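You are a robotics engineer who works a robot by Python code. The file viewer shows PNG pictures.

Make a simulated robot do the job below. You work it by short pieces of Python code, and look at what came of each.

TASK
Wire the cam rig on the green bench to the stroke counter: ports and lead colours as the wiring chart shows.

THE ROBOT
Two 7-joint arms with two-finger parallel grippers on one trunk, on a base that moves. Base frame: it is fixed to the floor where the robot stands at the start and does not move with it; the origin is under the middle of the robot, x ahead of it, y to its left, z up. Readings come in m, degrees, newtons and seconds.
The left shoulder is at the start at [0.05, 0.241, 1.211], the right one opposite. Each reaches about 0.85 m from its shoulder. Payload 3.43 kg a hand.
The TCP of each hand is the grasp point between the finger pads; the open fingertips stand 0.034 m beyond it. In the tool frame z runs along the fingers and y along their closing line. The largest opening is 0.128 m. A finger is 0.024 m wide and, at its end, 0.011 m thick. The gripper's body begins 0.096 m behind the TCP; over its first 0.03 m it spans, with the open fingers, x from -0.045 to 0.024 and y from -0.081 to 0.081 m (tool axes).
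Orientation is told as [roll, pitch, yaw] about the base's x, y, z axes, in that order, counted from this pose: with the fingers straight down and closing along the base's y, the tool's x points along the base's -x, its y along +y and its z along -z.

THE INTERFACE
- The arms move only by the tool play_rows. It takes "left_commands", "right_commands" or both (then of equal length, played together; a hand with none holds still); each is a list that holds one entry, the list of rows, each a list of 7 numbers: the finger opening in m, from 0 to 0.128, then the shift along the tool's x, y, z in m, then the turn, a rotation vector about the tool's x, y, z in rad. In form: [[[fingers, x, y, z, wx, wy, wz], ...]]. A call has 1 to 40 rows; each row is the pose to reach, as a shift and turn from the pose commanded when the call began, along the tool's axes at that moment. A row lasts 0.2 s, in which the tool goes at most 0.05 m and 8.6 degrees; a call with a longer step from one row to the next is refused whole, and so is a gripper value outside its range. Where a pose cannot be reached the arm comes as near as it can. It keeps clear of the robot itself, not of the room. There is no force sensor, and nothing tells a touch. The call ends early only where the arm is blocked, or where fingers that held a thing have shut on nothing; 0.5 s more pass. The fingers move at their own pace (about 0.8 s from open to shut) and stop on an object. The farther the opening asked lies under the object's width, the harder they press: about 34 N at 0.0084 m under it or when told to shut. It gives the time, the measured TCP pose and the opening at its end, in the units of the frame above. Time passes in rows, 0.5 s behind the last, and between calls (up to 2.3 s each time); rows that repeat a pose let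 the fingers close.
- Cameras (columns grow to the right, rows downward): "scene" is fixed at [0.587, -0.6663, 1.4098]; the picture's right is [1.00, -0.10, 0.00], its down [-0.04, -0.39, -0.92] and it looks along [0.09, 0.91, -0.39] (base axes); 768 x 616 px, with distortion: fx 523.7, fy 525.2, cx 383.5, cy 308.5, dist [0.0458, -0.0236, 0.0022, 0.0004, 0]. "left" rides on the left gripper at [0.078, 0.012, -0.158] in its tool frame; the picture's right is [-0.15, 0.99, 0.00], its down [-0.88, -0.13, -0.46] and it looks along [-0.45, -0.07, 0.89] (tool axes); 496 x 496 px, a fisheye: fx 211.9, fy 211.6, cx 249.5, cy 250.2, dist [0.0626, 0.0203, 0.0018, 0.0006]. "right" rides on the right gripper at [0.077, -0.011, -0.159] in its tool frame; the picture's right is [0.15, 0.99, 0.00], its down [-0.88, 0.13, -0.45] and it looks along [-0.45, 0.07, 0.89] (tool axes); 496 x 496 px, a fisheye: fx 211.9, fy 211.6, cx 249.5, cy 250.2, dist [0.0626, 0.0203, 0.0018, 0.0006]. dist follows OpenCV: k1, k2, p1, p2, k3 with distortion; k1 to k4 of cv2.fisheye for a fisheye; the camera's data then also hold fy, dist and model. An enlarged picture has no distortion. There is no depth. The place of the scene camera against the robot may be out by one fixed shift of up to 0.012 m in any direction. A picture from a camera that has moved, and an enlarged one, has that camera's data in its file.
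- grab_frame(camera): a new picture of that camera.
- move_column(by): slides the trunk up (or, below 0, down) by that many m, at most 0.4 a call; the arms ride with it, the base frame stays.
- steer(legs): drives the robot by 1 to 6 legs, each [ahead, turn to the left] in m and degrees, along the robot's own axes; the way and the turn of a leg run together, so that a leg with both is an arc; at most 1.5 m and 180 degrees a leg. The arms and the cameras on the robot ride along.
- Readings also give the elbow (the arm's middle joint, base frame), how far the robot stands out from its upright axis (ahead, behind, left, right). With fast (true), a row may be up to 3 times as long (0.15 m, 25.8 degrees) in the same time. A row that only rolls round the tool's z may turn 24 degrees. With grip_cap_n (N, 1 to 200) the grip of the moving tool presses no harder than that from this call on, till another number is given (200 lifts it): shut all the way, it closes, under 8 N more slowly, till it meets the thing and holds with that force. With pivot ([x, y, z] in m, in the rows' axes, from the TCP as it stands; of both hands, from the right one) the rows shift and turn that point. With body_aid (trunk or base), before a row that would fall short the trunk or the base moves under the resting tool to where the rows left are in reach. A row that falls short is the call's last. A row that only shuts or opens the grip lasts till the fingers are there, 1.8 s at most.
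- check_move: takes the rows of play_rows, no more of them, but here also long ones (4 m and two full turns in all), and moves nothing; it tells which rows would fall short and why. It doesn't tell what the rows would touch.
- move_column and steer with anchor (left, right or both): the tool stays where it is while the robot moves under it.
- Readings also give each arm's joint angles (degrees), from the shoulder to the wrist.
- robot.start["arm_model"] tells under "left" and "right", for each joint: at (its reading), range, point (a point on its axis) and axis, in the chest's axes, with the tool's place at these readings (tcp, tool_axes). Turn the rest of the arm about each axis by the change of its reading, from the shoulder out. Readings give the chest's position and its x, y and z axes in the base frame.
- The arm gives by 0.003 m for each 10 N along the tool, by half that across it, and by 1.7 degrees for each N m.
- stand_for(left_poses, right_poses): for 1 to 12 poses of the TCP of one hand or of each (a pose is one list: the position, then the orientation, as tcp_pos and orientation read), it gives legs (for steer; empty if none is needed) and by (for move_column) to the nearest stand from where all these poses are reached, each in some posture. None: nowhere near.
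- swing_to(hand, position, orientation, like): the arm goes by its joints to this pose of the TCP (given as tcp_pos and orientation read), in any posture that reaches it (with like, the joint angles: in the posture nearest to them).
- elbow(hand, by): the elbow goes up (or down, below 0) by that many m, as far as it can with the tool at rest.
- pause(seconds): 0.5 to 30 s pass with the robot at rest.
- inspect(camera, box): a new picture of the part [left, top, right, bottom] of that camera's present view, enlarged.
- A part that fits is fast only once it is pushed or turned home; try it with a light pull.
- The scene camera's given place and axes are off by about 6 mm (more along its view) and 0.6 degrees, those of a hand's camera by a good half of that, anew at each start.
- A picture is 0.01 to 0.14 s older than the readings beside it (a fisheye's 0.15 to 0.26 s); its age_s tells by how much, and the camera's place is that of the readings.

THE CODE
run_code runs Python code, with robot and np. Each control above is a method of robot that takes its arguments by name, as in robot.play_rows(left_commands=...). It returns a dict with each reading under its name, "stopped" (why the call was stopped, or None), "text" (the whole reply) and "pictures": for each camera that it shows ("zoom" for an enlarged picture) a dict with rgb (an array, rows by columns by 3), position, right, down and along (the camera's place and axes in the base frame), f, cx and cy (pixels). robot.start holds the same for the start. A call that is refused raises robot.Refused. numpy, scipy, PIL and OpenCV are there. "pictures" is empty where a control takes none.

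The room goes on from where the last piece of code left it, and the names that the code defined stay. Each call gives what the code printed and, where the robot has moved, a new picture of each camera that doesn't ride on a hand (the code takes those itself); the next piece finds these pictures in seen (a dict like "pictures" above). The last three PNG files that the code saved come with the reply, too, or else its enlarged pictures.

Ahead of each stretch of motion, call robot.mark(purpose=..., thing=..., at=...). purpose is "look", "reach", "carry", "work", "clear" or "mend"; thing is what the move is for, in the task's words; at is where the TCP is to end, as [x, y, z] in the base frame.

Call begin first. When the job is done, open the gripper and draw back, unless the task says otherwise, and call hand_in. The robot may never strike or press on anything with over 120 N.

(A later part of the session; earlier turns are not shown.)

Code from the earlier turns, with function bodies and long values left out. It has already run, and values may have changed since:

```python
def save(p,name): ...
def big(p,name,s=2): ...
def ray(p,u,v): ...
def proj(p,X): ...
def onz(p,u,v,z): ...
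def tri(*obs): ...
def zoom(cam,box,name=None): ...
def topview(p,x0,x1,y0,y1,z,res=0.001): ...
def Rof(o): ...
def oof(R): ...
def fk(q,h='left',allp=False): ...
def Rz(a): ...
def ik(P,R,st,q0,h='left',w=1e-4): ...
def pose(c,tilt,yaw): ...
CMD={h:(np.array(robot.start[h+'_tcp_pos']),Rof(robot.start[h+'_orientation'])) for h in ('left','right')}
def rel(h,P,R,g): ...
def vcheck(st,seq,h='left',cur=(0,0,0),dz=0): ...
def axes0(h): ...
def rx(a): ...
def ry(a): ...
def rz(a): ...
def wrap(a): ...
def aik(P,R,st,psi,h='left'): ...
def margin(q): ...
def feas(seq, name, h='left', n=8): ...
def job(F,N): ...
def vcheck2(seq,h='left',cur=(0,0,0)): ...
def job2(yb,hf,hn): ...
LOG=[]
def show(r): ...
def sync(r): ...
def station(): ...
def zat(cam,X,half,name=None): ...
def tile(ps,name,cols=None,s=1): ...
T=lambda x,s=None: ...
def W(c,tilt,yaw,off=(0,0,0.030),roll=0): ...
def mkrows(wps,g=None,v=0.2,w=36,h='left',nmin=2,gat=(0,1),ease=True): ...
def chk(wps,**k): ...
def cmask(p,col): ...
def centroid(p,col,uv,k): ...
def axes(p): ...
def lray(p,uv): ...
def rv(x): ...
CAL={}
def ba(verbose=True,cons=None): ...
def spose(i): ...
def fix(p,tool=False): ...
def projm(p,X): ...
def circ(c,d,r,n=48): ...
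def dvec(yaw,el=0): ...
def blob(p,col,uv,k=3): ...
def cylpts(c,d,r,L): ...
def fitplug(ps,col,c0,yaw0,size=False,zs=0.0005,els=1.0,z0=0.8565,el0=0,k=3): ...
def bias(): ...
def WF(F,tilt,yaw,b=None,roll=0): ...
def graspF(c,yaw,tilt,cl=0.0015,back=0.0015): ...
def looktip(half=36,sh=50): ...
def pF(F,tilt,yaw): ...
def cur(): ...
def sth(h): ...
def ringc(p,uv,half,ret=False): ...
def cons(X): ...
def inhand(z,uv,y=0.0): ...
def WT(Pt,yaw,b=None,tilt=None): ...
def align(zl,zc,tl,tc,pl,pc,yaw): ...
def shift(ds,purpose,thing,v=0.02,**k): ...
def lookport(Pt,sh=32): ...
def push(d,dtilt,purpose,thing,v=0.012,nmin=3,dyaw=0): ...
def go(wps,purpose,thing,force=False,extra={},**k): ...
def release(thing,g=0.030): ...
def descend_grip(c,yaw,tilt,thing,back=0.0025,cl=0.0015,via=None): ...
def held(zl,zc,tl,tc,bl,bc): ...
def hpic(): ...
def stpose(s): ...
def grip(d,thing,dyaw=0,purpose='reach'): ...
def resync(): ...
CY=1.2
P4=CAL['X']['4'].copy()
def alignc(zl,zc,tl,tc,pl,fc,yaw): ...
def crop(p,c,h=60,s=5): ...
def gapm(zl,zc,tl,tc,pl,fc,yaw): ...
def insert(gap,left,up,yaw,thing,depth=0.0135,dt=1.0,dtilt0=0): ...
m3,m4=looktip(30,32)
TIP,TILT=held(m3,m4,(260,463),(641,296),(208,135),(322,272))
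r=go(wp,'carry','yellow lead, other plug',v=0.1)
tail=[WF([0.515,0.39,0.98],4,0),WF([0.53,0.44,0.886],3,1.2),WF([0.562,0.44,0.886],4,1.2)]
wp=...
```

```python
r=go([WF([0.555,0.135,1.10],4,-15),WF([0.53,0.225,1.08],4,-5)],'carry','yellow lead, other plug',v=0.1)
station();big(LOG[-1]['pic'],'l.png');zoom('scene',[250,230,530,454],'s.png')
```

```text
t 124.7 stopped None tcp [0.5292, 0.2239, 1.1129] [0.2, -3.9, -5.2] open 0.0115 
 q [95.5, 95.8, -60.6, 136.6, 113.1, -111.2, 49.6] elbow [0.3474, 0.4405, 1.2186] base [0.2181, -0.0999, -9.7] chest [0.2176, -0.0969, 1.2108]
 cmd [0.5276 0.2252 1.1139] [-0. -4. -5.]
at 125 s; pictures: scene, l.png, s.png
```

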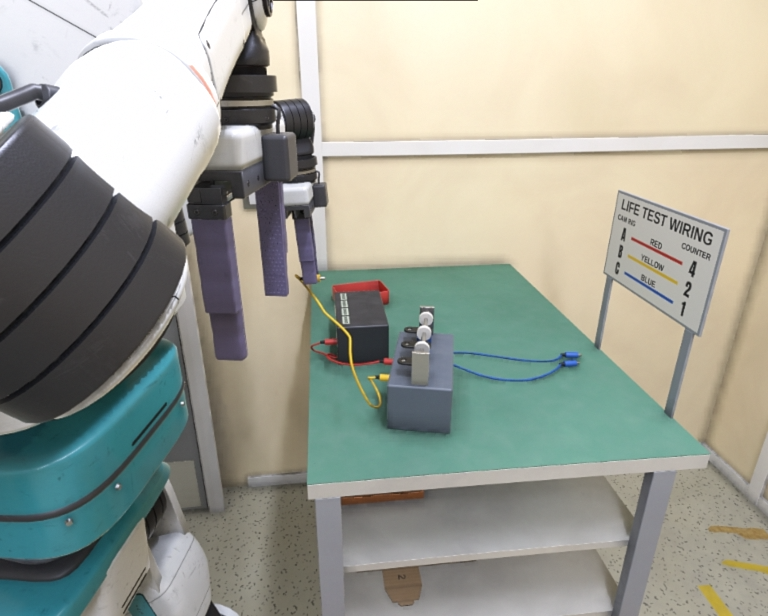

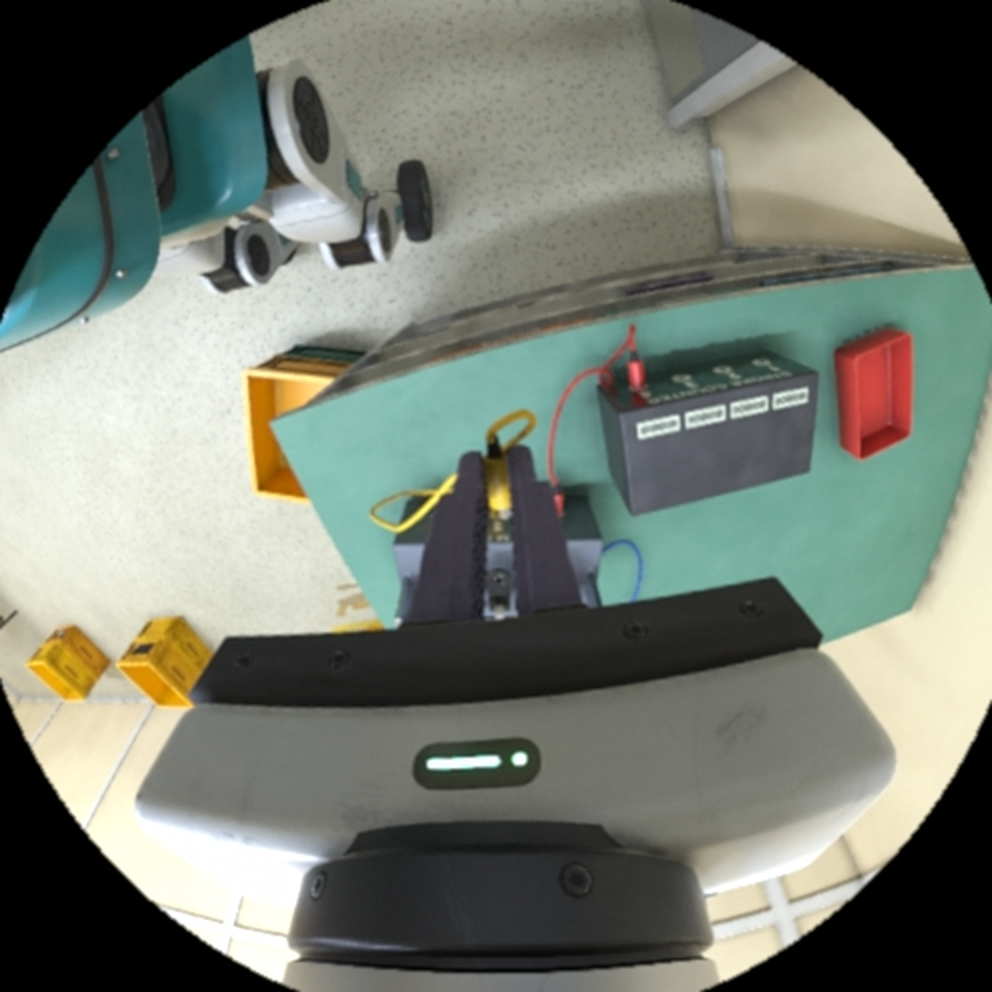

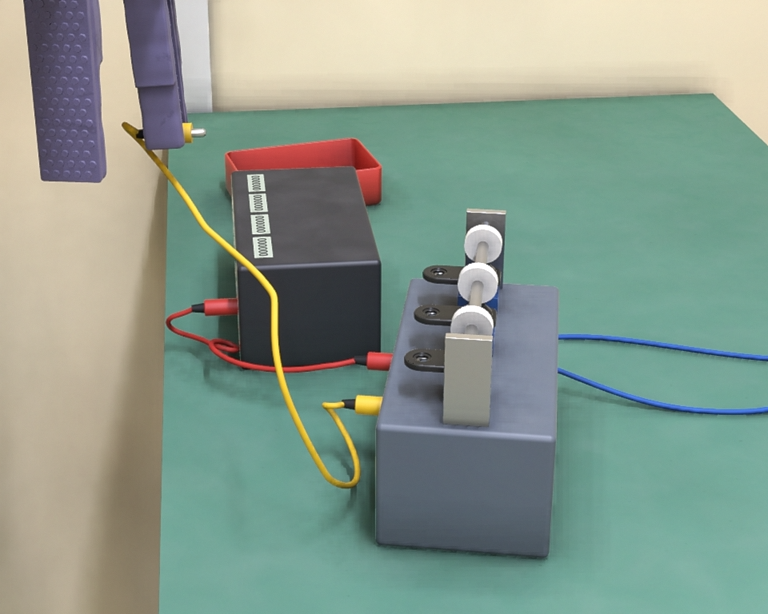

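```python
P2=CAL['X']['2'].copy();P2[2]=0.8903;n=dvec(CY)
r=go([WF([0.512,0.36,1.0],3,0),WF([0.518,0.43,0.915],3,1),WT(P2-0.011*n,CY,[0.0008,-0.0005,-0.0005])],'carry','yellow lead, other plug',v=0.1)
s1,s2=lookport(P2,24);big(LOG[-1]['pic'],'l.png');zoom('scene',[270,290,470,450],'s.png')
```

```text
t 128.9 stopped None tcp [0.5303, 0.4389, 0.9196] [0.2, -2.9, 1.1] open 0.0115 
 q [86.4, 119.0, -99.2, 111.7, 86.7, -75.2, 4.0] elbow [0.2226, 0.4297, 1.2214] base [0.2181, -0.0999, -9.7] chest [0.2175, -0.0967, 1.2128]
 cmd [0.5298 0.44   0.9201] [-0.  -2.8  1.2]
tip [0.5573 0.439  0.8904] tip-port [-11.2167  -1.0095   0.0851] tip-cmd [ 0.5809 -1.2791 -0.4149] [ 0.2  -2.81  1.13]
at 129 s; pictures: scene, t.png, l.png, s.png
```

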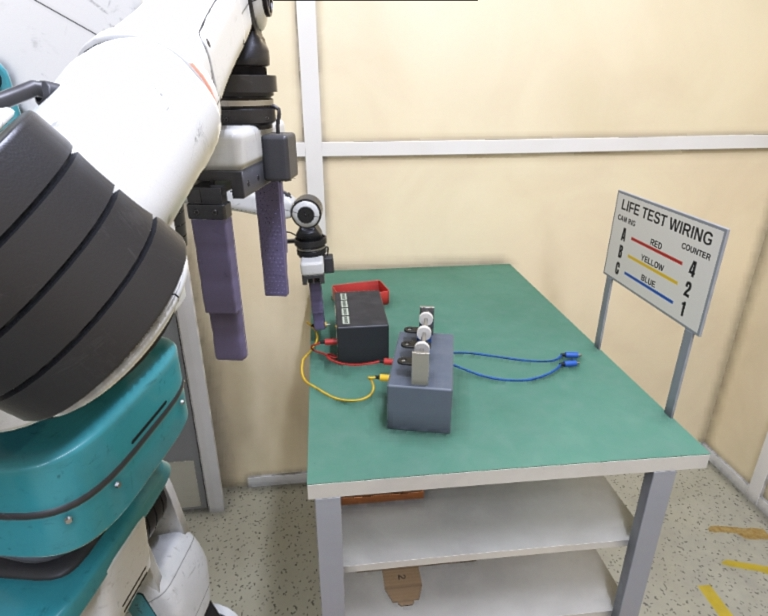

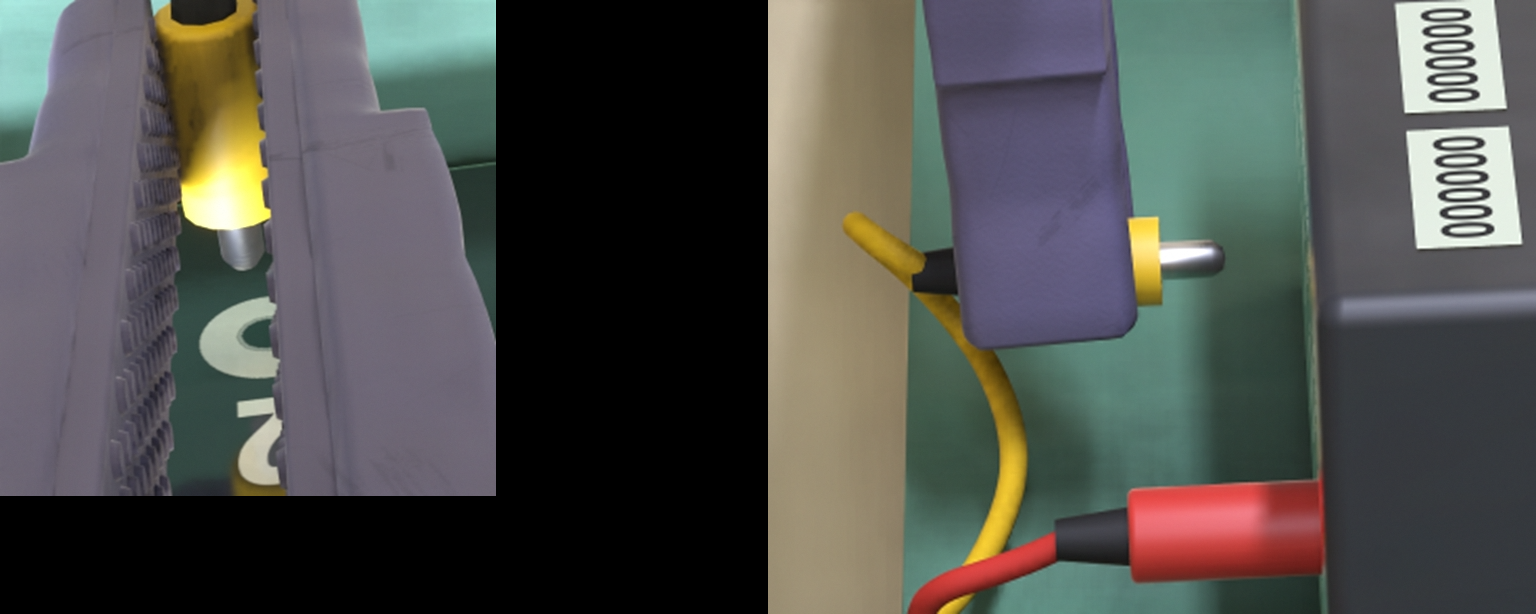

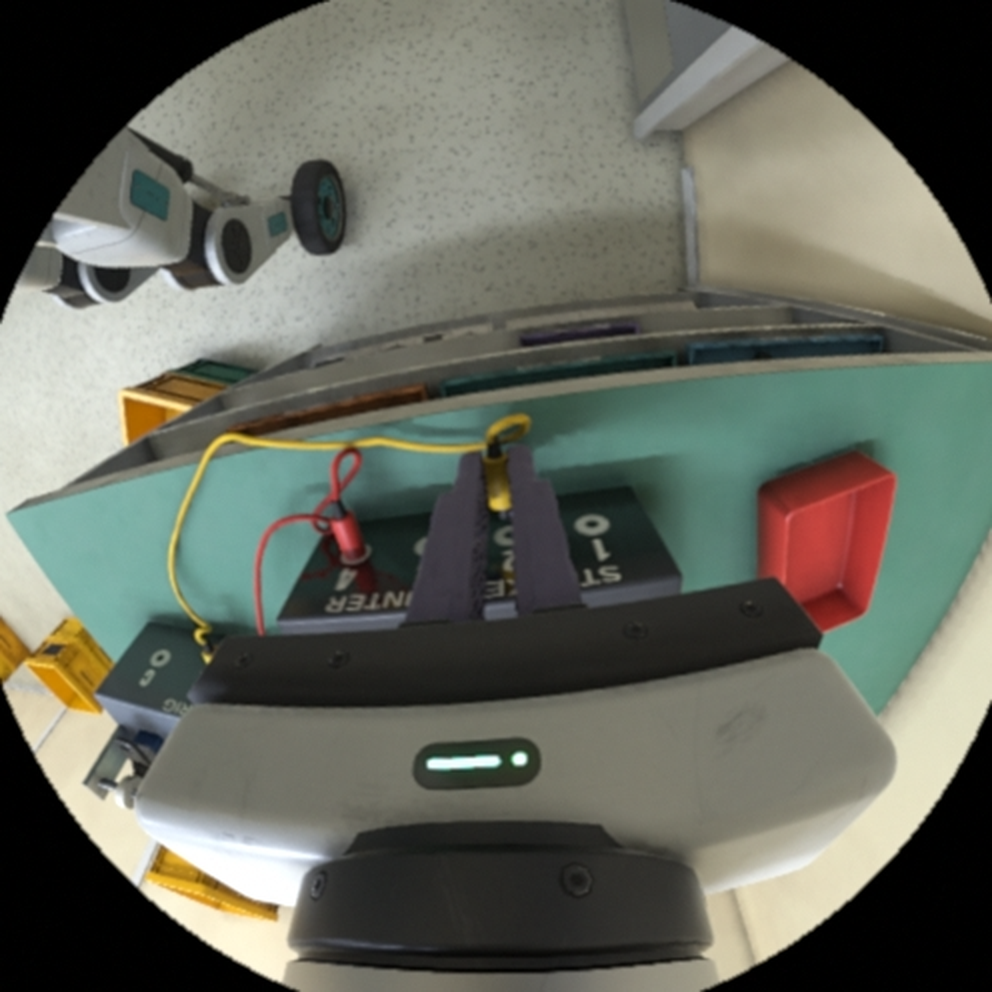

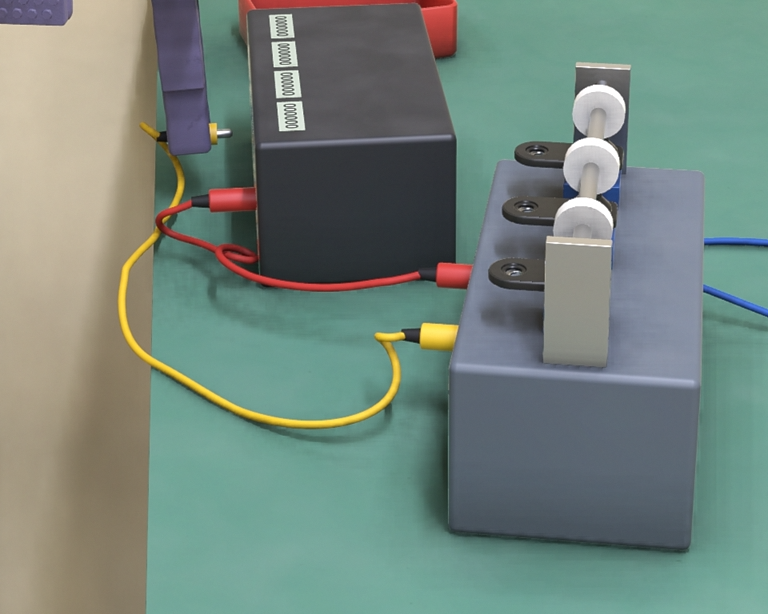

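```python
d=alignc(s1,s2,(242,264),(455,257),(267,334),(540,257),CY);gapm(s1,s2,(242,264),(456,257),(267,334),(540,257),CY)
o,dd=ray(fix(s2),552,527);print('red axis at port 4',o+dd*(0.3522-o[1])/dd[1])
print(proj(fix(s2),P2),proj(fix(s1),P2))
q3=zat('left',CAL['X']['1'],25);uv=proj(fix(q3),CAL['X']['1']);print(uv);c=ringc(q3,uv,(105,62));print('port1 here',onz(fix(q3),c[0],c[1]-4,0.8903),'port2 here',onz(fix(s1),267,334,0.8903))
tile([crop(s1,(250,305),70,4),crop(s2,(500,260),70,4),q3],'t.png')
```

```text
tip [0.5572 0.4388 0.8908] [0.0, 0.0] in tool [-0.0254 -0.0005  0.0302] port [0.5696 0.4407 0.8891] port-tip (along,left,up) mm [12.34  1.59 -1.63]
[array([0.5574, 0.4388, 0.8906]), array([0.5696, 0.4407, 0.8891])] [12.21  1.6  -1.46]
red axis at port 4 [0.5707 0.3522 0.8902]
[532.7665 253.5448] [261.3366 333.0317]
[236.4188 257.7069]
[236.4188 257.7069] [242.2 258.8] [154.5   85.75]
port1 here [0.5678 0.4846 0.8903] port2 here [0.5688 0.4407 0.8903]
at 129 s; pictures: t.png
```

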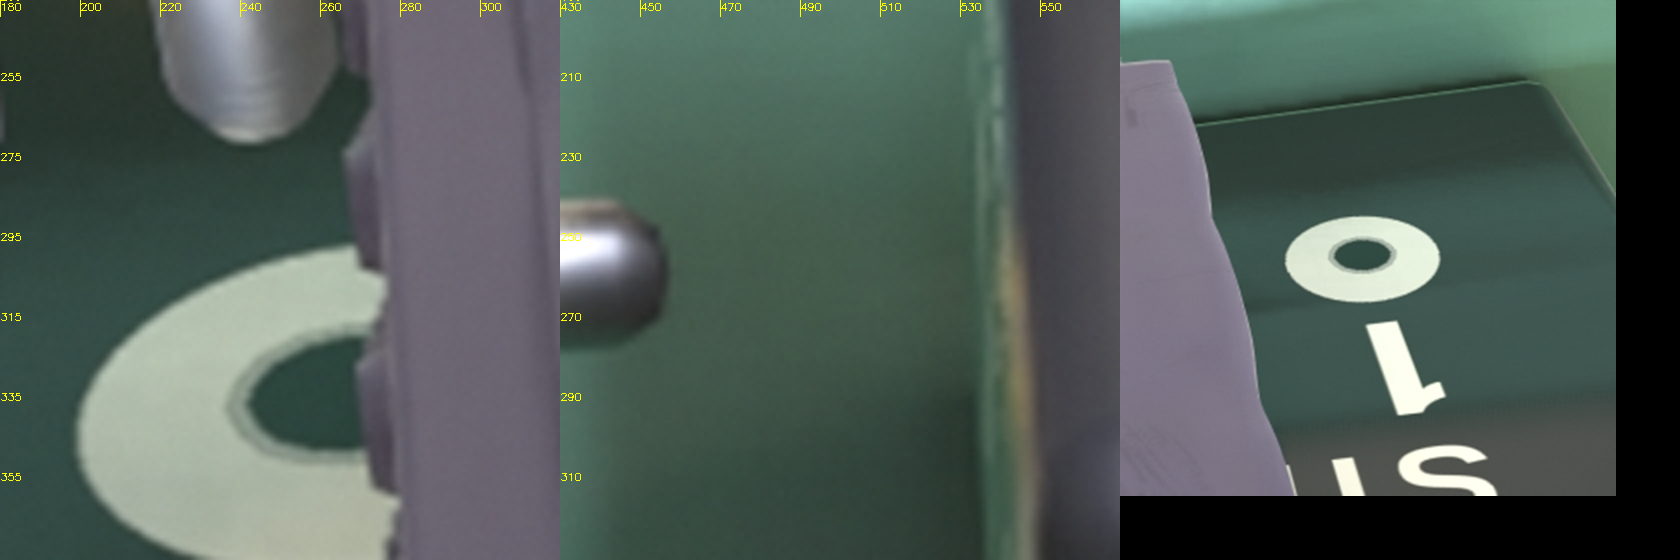

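```python
r=insert(0.0118,0.0016,-0.0008,CY,'yellow lead plug into counter port 2',depth=0.0150)
s1,s2=lookport(P2,24);zoom('scene',[325,275,405,370],'s.png')
```

```text
t 130.9 stopped None tcp [0.5519, 0.4402, 0.9189] [-0.1, -2.7, 1.4] open 0.0115 
 q [86.2, 114.9, -98.9, 108.0, 87.6, -75.1, 4.3] elbow [0.2449, 0.4361, 1.2189] base [0.2181, -0.0999, -9.7] chest [0.2177, -0.097, 1.2128]
 cmd [0.5561 0.4422 0.9188] [-0.  -3.8  1.2]
tip [0.5778 0.4402 0.8891] tip-port [ 9.2973  0.2246 -1.1573] tip-cmd [-5.6657 -2.2059 -0.8573] [-0.07 -2.75  1.3 ]
at 131 s; pictures: scene, t.png, s.png
```

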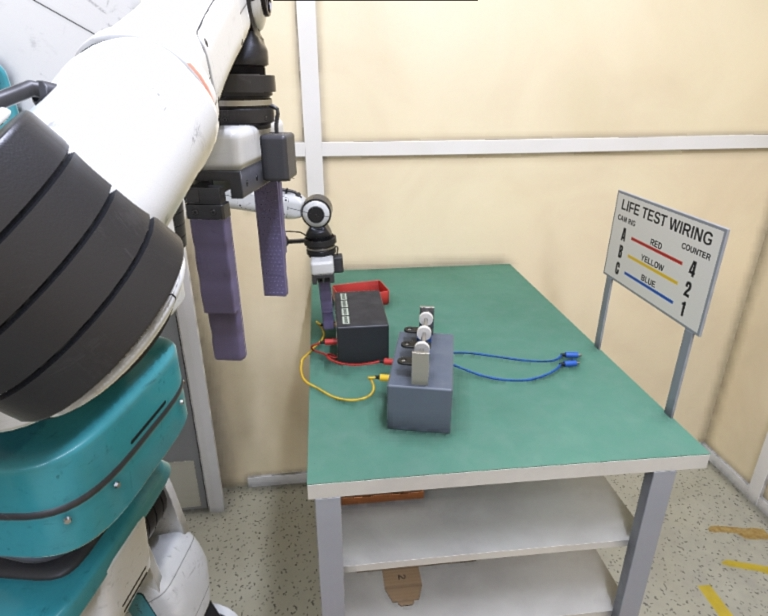

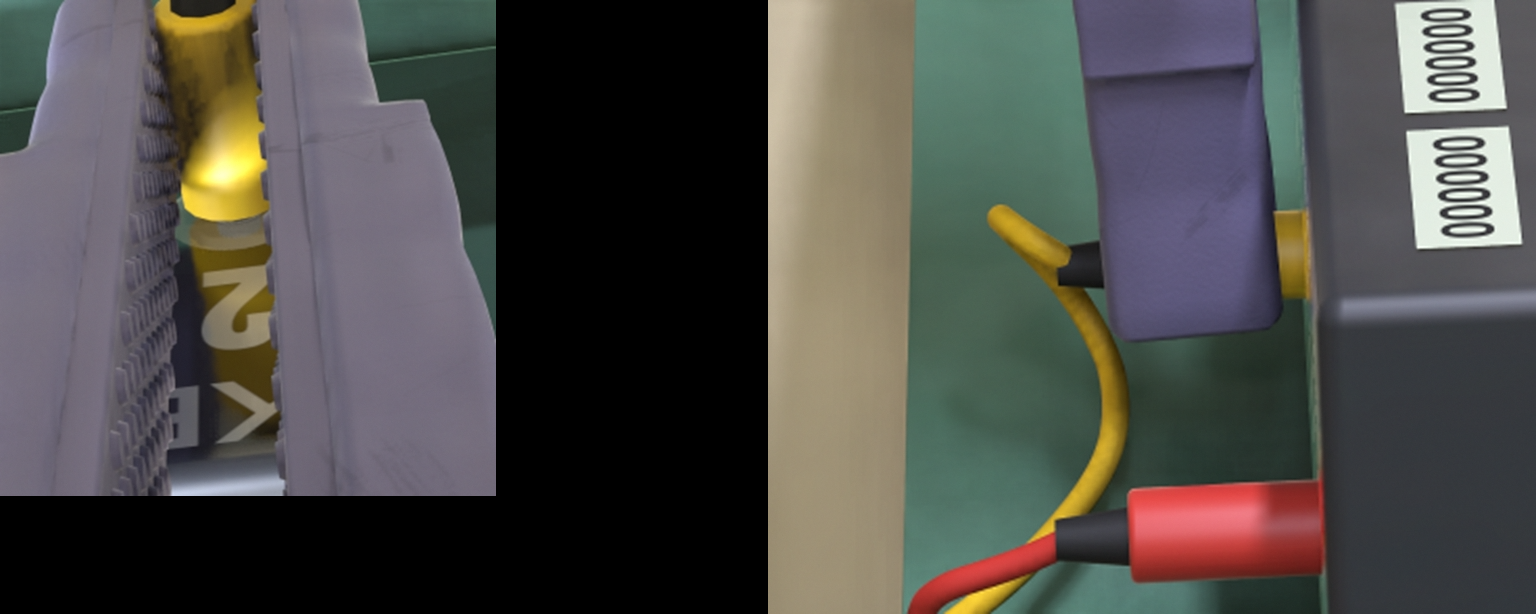

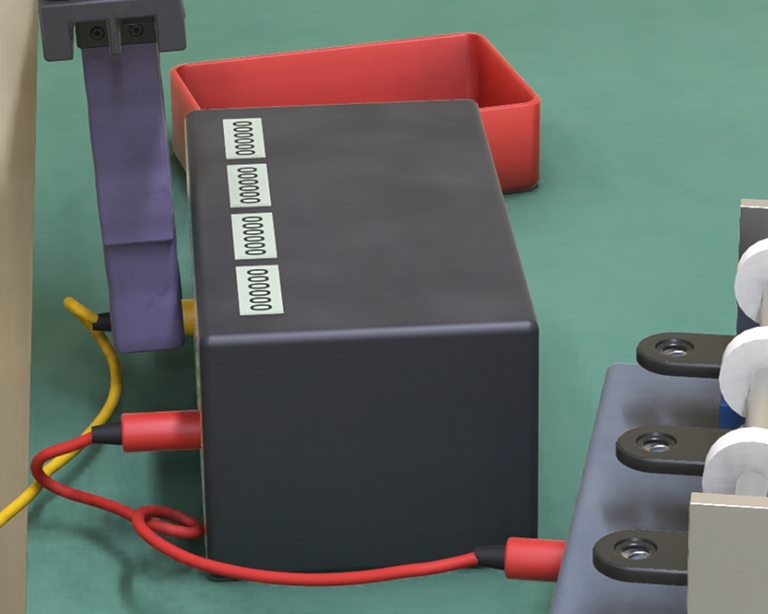

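```python
s3=zat('scene',P2,16);uv=proj(fix(s3),P2);s4=zat('scene',P4,16);uv4=proj(fix(s4),P4)
tile([crop(s3,(int(uv[0]),int(uv[1])),60,5),crop(s4,(int(uv4[0]),int(uv4[1])),60,5),crop(s1,(230,225),60,5)],'t.png')
```

```text
at 131 s; pictures: t.png
```

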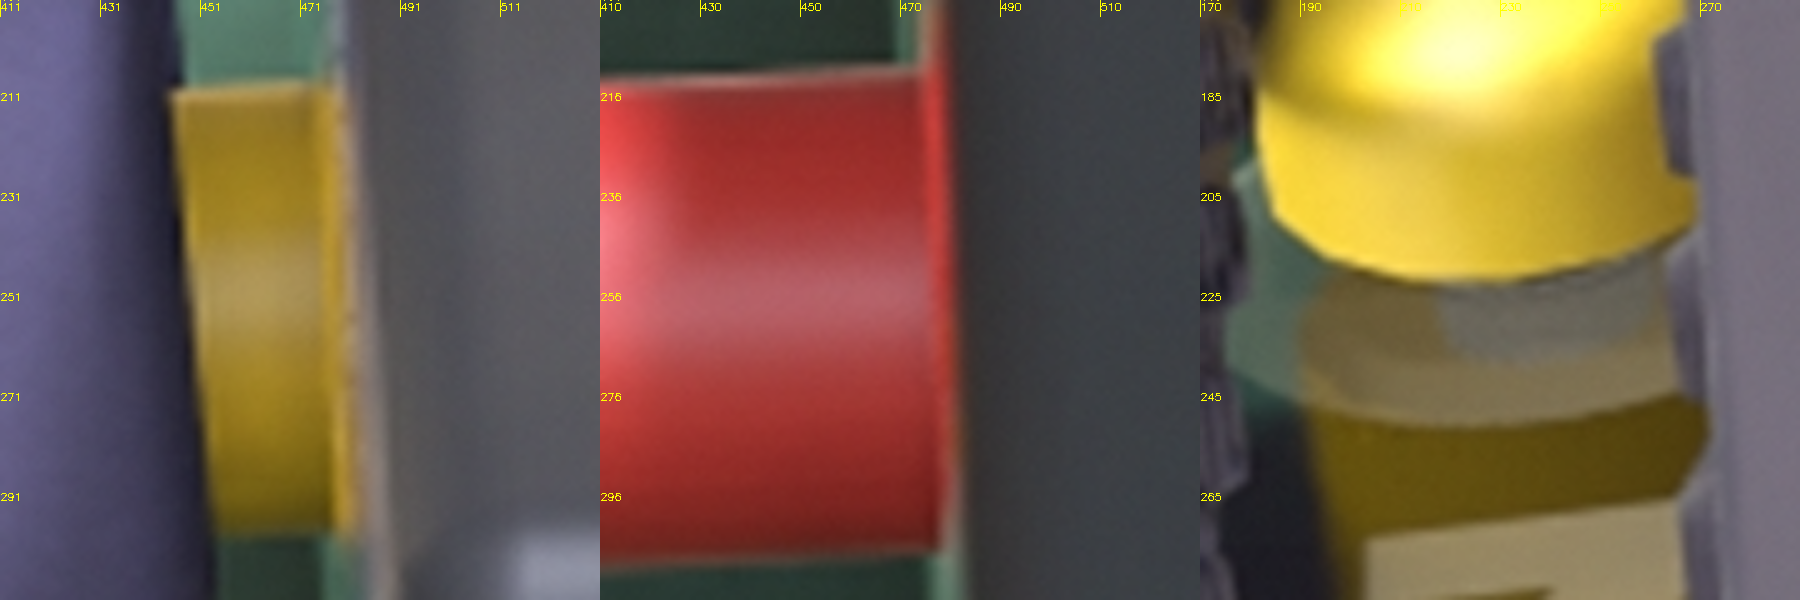

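```python
s5=zat('left',T(TIP),30);tile([crop(s5,(230,225),60,5),crop(s1,(230,225),60,5)],'t.png')
```

```text
at 131 s; pictures: t.png
```

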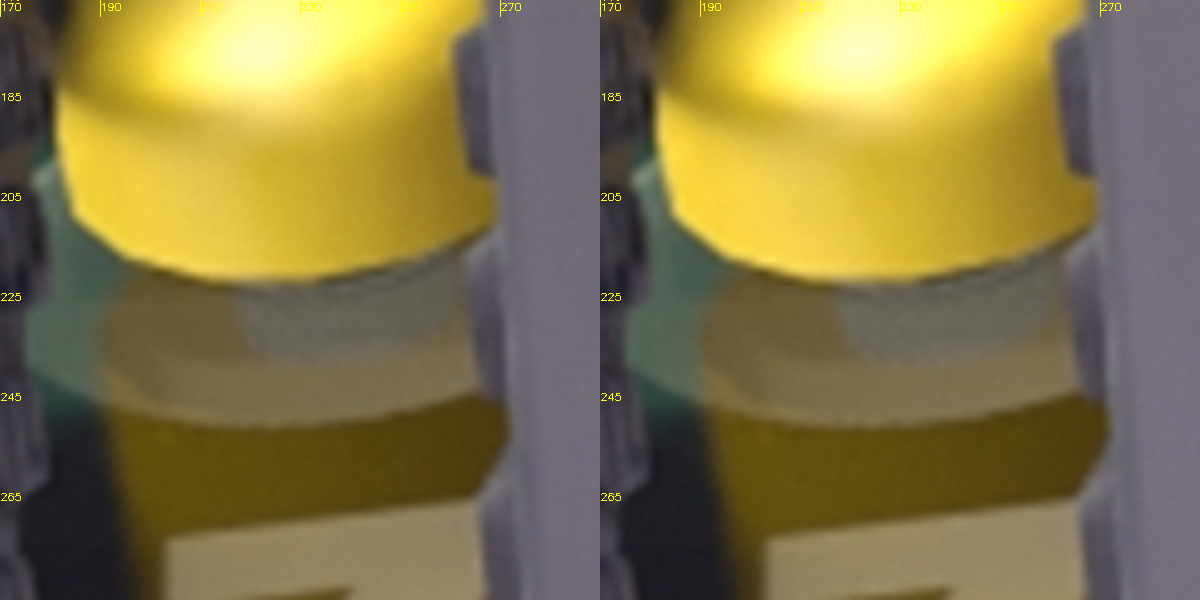

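```python
def presspull(press,back,yaw,thing,dt=-0.8):
    n=dvec(yaw);P,R=CMD['left'];t=P+R@TIP;o=oof(R);R2=Rof([o[0],o[1]-dt,o[2]]);P2_=t-back*n-R2@TIP
    rows=[rel('left',P+press*n,R,0)]*3+[rel('left',(P+P2_)/2,R2,0),rel('left',P2_,R2,0)]
    robot.mark(purpose='work',thing=thing,at=[round(float(x),4) for x in P2_])
    r=robot.play_rows(left_commands=[rows]);CMD['left']=(P2_,R2);show(r);return r
r=presspull(0.0013,0.0068,CY,'yellow lead plug in counter port 2, press home and light pull')
s1,s2=lookport(P2,24)
j2=zat('scene',[1.075,0.29,0.856],32,'u.png');zoom('scene',[420,320,600,420],'s.png')
cB1=fitplug([j2],'b',CAL['X']['b1'],-8,z0=0.8557,els=2,k=9);cB2=fitplug([j2],'b',CAL['X']['b2'],-8,z0=0.8557,els=2,k=9)
```

```text
t 132.2 stopped None tcp [0.5518, 0.4402, 0.9189] [-0.2, -3.1, 1.3] open 0.0115 
 q [86.0, 115.3, -98.7, 108.3, 87.7, -74.8, 4.2] elbow [0.2442, 0.4368, 1.22] base [0.2183, -0.0999, -9.7] chest [0.2186, -0.097, 1.2129]
 cmd [0.5497 0.442  0.9192] [-0.  -3.   1.2]
tip [0.5784 0.4406 0.8897] tip-port [ 9.9013  0.5675 -0.5985] tip-cmd [ 1.7368 -1.7206 -0.2985] [-0.16 -3.    1.27]
plug [1.0809 0.3121 0.8556] yaw -11.8 el 1.9 r 6.50 L 26.00 off [ 0.01  0.08 -1.1 ] rms 0.42
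plug [1.0617 0.2757 0.8556] yaw 1.3 el 1.5 r 6.50 L 26.00 off [ 0.02  0.1  -0.86] rms 0.45
at 132 s; pictures: scene, t.png, u.png, s.png
```

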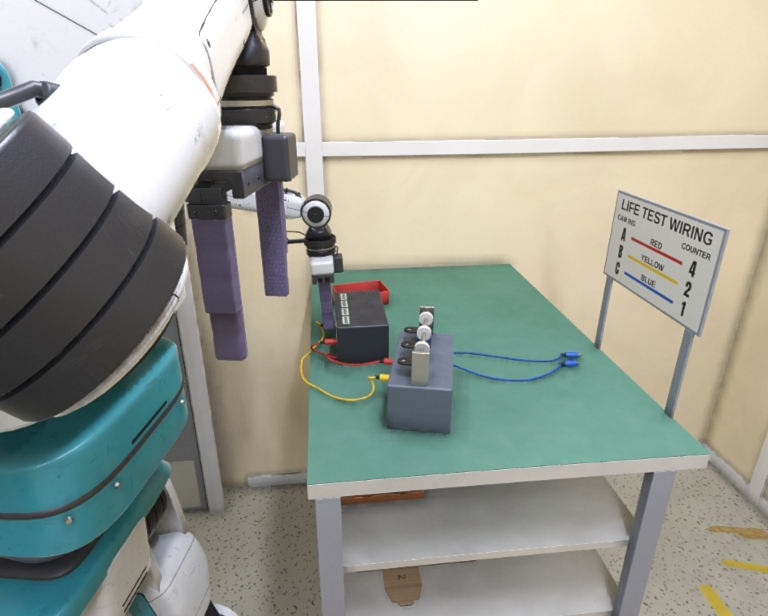

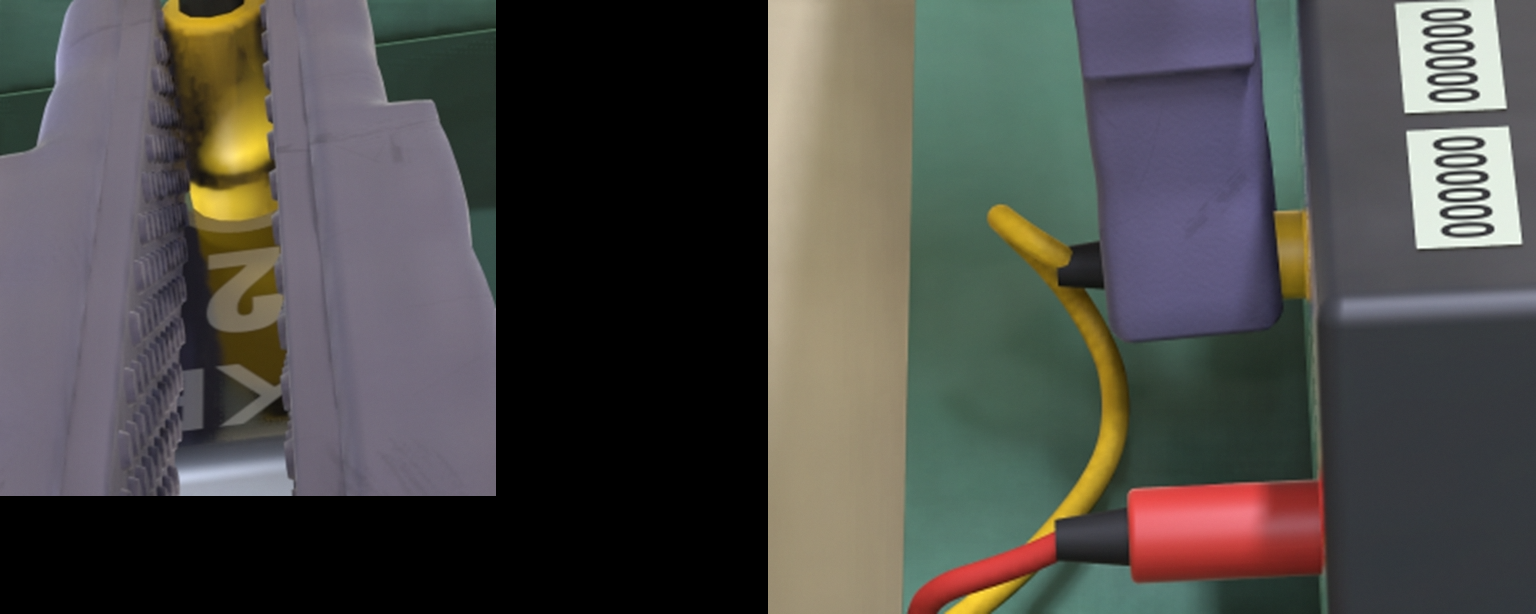

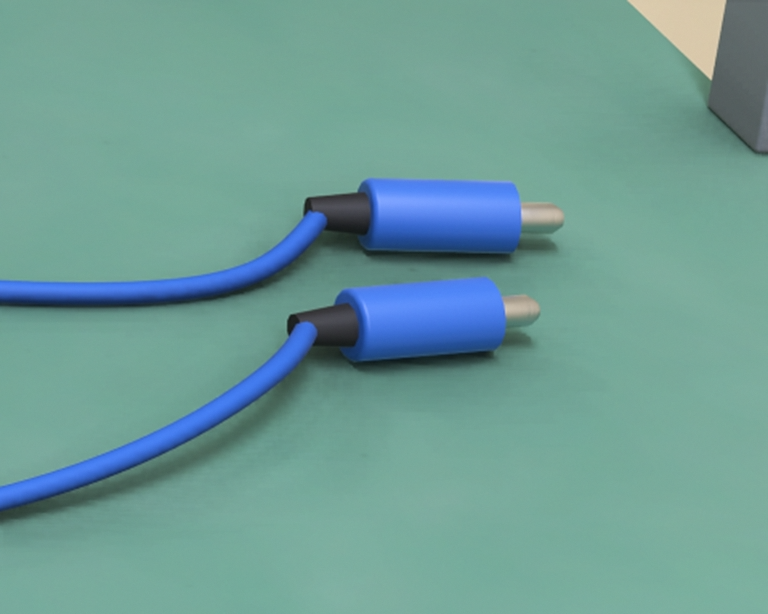

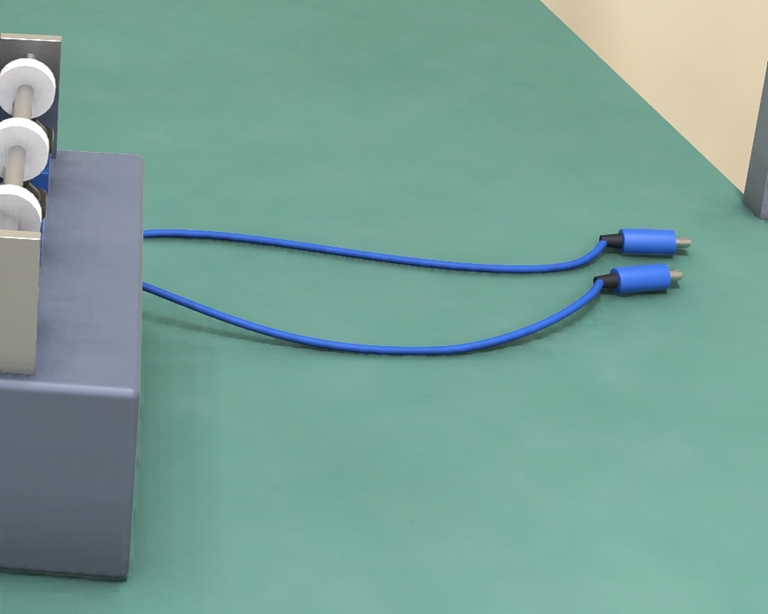

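```python
M=sth(-9.7)
for hf in (-44,-48):
  for tl in (20,23,26):
    Fs=sth(hf)
    seq=[('',pF([0.547,0.44,0.97],5,0),M),('',pF([0.62,0.42,1.02],12,0),M),('',pF([0.88,0.34,1.05],tl,0),M),('',pF([0.88,0.34,1.05],tl,0),Fs),('',pF([1.05,0.276,0.89],tl,2),Fs),('b2',pF([1.061,0.276,0.854],tl,2),Fs),('',pF([1.03,0.29,0.95],tl,2),Fs),('',pF([0.85,0.38,1.18],tl,0),Fs),('',pF([0.85,0.38,1.18],tl,0),M),('',pF([0.54,0.42,1.2],tl,0),M),('',pF([0.51,0.44,0.97],tl,0),M),('p1',pF([0.53,0.484,0.889],tl,1.2),M),('',pF([0.563,0.484,0.889],tl+1,1.2),M)]
    print(hf,tl,vcheck2(seq,cur=cur()))
feas(seq+seq[-1:],'f0.png')
pic=dict(LOG[24]['pic']);
for i,s in enumerate(LOG): 
    if abs(s['P'][0]-0.6556)<0.001: print(i);pic=dict(s['pic']);pic.update(cam='left',st=i)
tr=np.array([onz(fix(pic),u/2,v/2,0.852) for u,v in [(864,371),(850,379),(825,383),(790,377),(750,358),(710,344),(675,339),(645,345),(629,360),(627,380),(640,405),(680,430),(720,446),(760,451),(800,443),(830,425),(847,404)]]);print(tr[:,:2].T,np.linalg.norm(np.diff(tr,axis=0),axis=1).sum())
```

```text
-44 20 every row is in reach
-44 23 every row is in reach
-44 26 every row is in reach
-48 20 every row is in reach
-48 23 every row is in reach
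-48 26 every row is in reach
27
[[1.0645 1.0444 1.0082 0.9596 0.9088 0.8635 0.827  0.7968 0.7804 0.7775
  0.7896 0.832  0.879  0.9299 0.9835 1.0239 1.0451]
 [0.308  0.2996 0.2968 0.3059 0.3283 0.3446 0.3517 0.3483 0.3355 0.3165
  0.2904 0.2598 0.2369 0.2255 0.2293 0.2473 0.2707]] 0.6337670969178041
at 132 s; pictures: scene, f0.png
```

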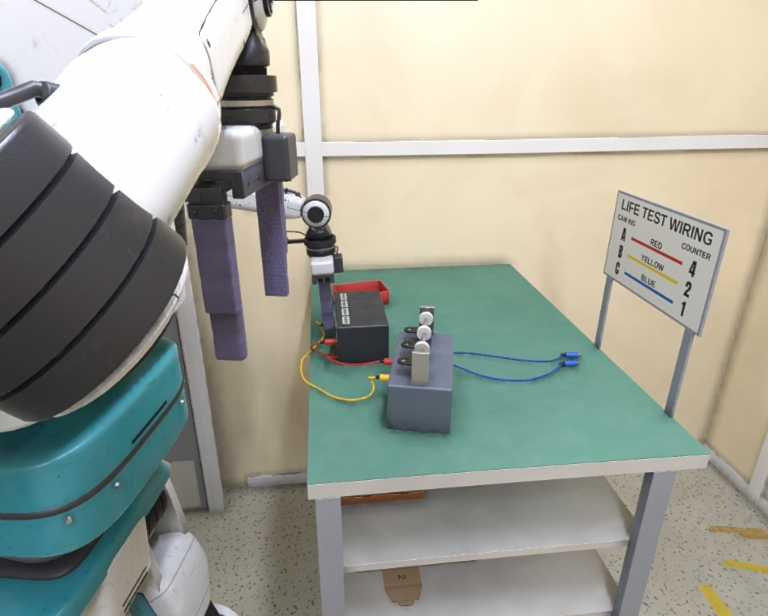

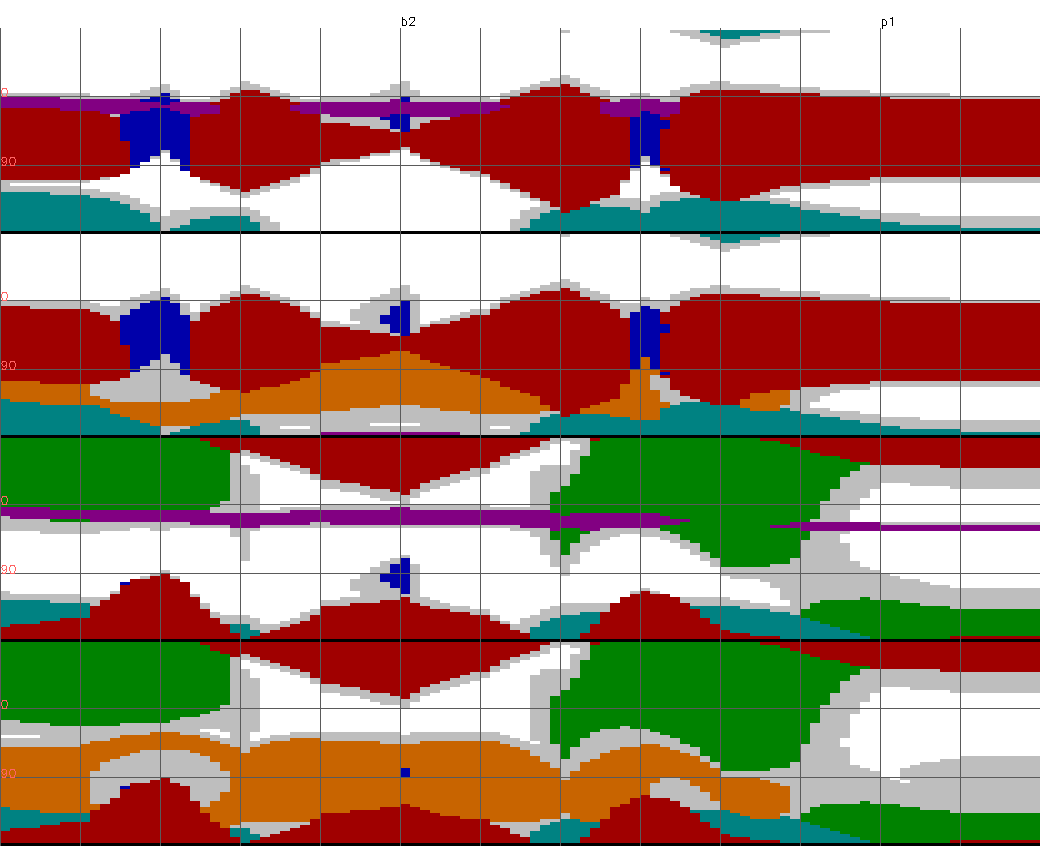

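```python
r=release('yellow lead plug in port 2',0.028)
r=go([WF([0.5485,0.442,0.93],3,1),WF([0.555,0.44,0.98],5,0),WF([0.64,0.415,1.02],12,0),WF([0.88,0.34,1.04],22,0)],'reach','blue lead plug',v=0.2)
zoom('scene',[270,290,470,450],'s.png')
robot.mark(purpose='reach',thing='blue lead plug',at=[float(x) for x in CMD['left'][0]])
r=robot.steer(legs=[[0,-33]],anchor='left');sync(r);show(r);station();resync()
F=graspF(cB2[0],2,22,cl=0.0005,back=0.0012)
print(F,chk([WF(F+[-0.008,0,0.03],22,2),WF(F,22,2)]))
```

```text
t 133.0 stopped None tcp [0.5515, 0.4404, 0.9189] [-0.2, -3.1, 1.3] open 0.0283 
 q [86.0, 115.3, -98.7, 108.3, 87.7, -74.7, 4.2] elbow [0.2442, 0.4368, 1.22] base [0.2181, -0.0999, -9.7] chest [0.2185, -0.0971, 1.213]
 cmd [0.5497 0.442  0.9192] [-0.  -3.   1.2]
t 136.2 stopped None tcp [0.8679, 0.3384, 1.0706] [0.0, -21.8, -0.1] open 0.0283 
 q [90.7, 67.3, -76.0, 70.5, 80.7, -82.6, 12.1] elbow [0.4909, 0.3844, 1.2184] base [0.2181, -0.0999, -9.7] chest [0.2184, -0.0971, 1.213]
 cmd [0.8673 0.34   1.0715] [  0. -22.   0.]
t 141.6 stopped None tcp [0.8663, 0.3416, 1.0705] [0.1, -22.3, 0.3] open 0.0283 
 q [93.4, 123.1, -76.7, 86.6, 84.9, -83.9, 5.6] elbow [0.4894, 0.3484, 1.2093] base [0.2181, -0.0944, -42.6] chest [0.2185, -0.0969, 1.2131]
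 cmd [0.8663 0.3416 1.0705] [  0.1 -22.3   0.3]
[1.0605 0.2757 0.8543] (9, 'every row is in reach')
at 142 s; pictures: scene, s.png
```

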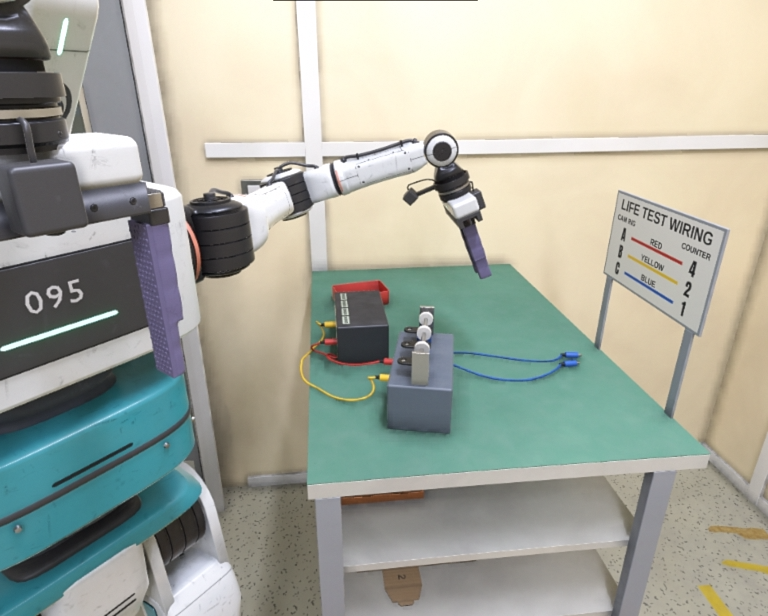

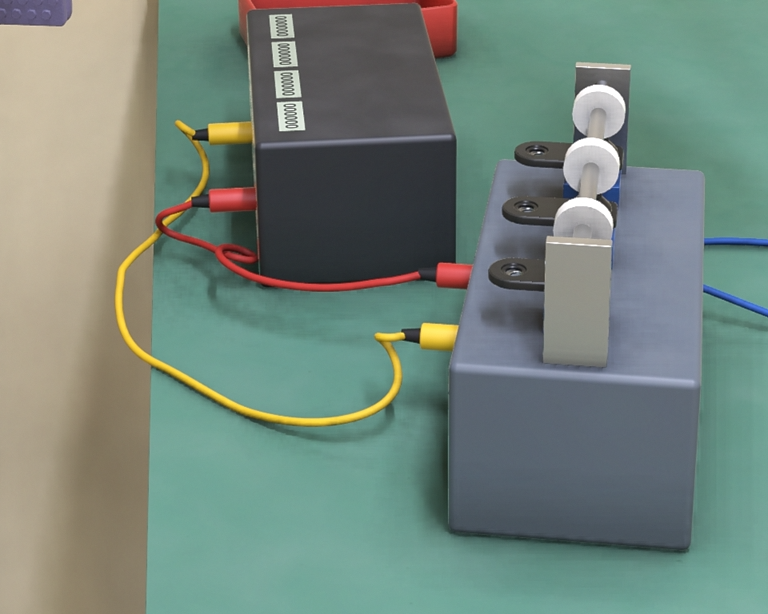

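```python
r=go([WF([1.02,0.285,0.935],22,2),WF(F+[-0.006,0,0.03],22,2)],'reach','blue lead plug',v=0.16,g=0.025,gat=(0,0.1))
k1,k2=looktip(48,50);big(LOG[-1]['pic'],'l.png')
c,yw,el=fitplug([k1,j2],'b',cB2[0],2,z0=0.8557,els=3,k=5)
```

```text
t 144.1 stopped None tcp [1.041, 0.2743, 0.9149] [0.0, -22.0, 2.1] open 0.0255 
 q [81.1, 84.4, -101.5, 40.9, 105.4, -54.1, -0.7] elbow [0.6585, 0.2355, 1.2028] base [0.2181, -0.0944, -42.6] chest [0.2184, -0.0969, 1.2131]
 cmd [1.0418 0.2752 0.9158] [  0. -22.   2.]
F [1.0529 0.2753 0.8834] [  0.01 -21.98   2.08] bias [-0.0016 -0.0004 -0.0009]
plug [1.0618 0.2744 0.8559] yaw 4.0 el -0.2 r 6.50 L 26.00 off [-0.01  0.01 -0.69 -0.68 -0.33 -0.38] rms 0.61
at 144 s; pictures: scene, t.png, l.png
```

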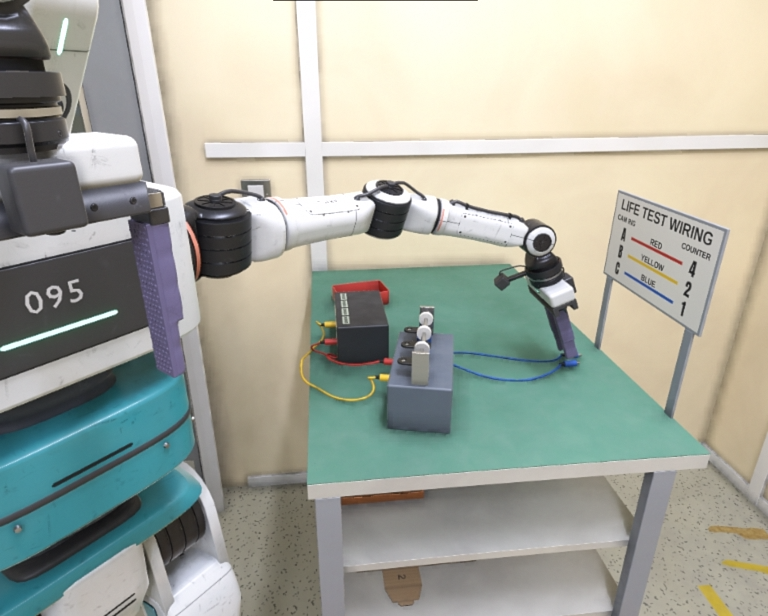

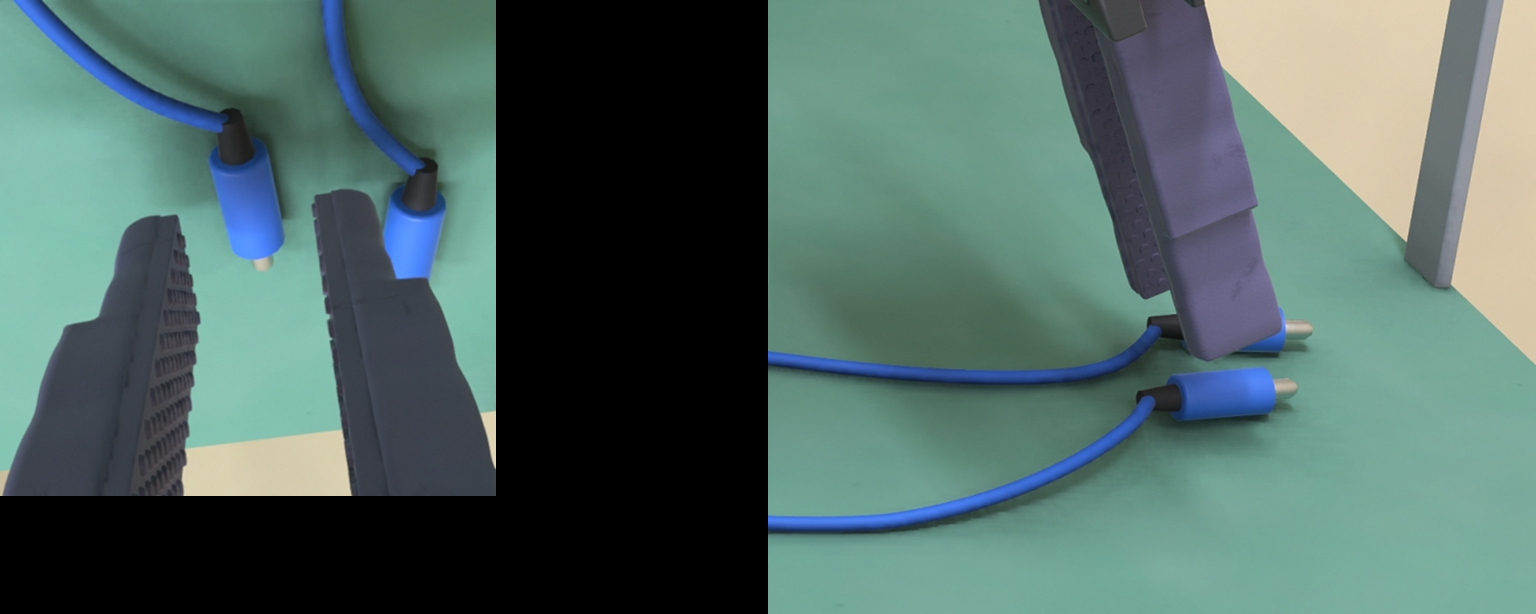

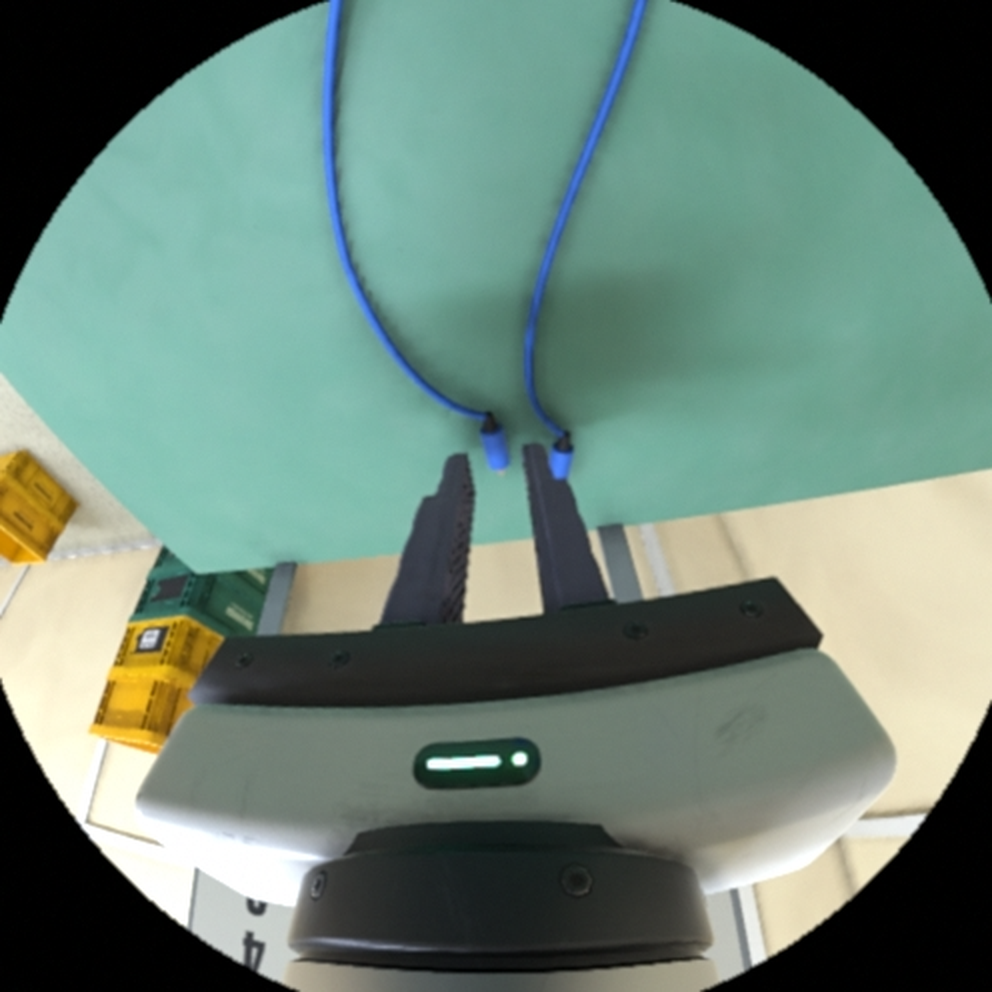

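```python
r=descend_grip(c,3.6,22,'blue lead plug',back=0.0018,cl=0.0003)
m3,m4=looktip(30,32)
```

```text
t 146.1 stopped None tcp [1.0483, 0.2742, 0.8861] [-0.1, -22.0, 3.5] open 0.0116 
 q [74.1, 79.4, -102.1, 33.8, 113.3, -50.4, -3.1] elbow [0.6773, 0.2168, 1.186] base [0.2181, -0.0944, -42.6] chest [0.2182, -0.097, 1.2131]
 cmd [1.049  0.2739 0.8866] [  0.  -22.    3.6]
F wanted [1.06   0.2743 0.8541]
F [1.06   0.2747 0.8546] [  0.   -22.01   3.56] bias [-0.0017  0.     -0.0004]
at 146 s; pictures: scene, t.png
```

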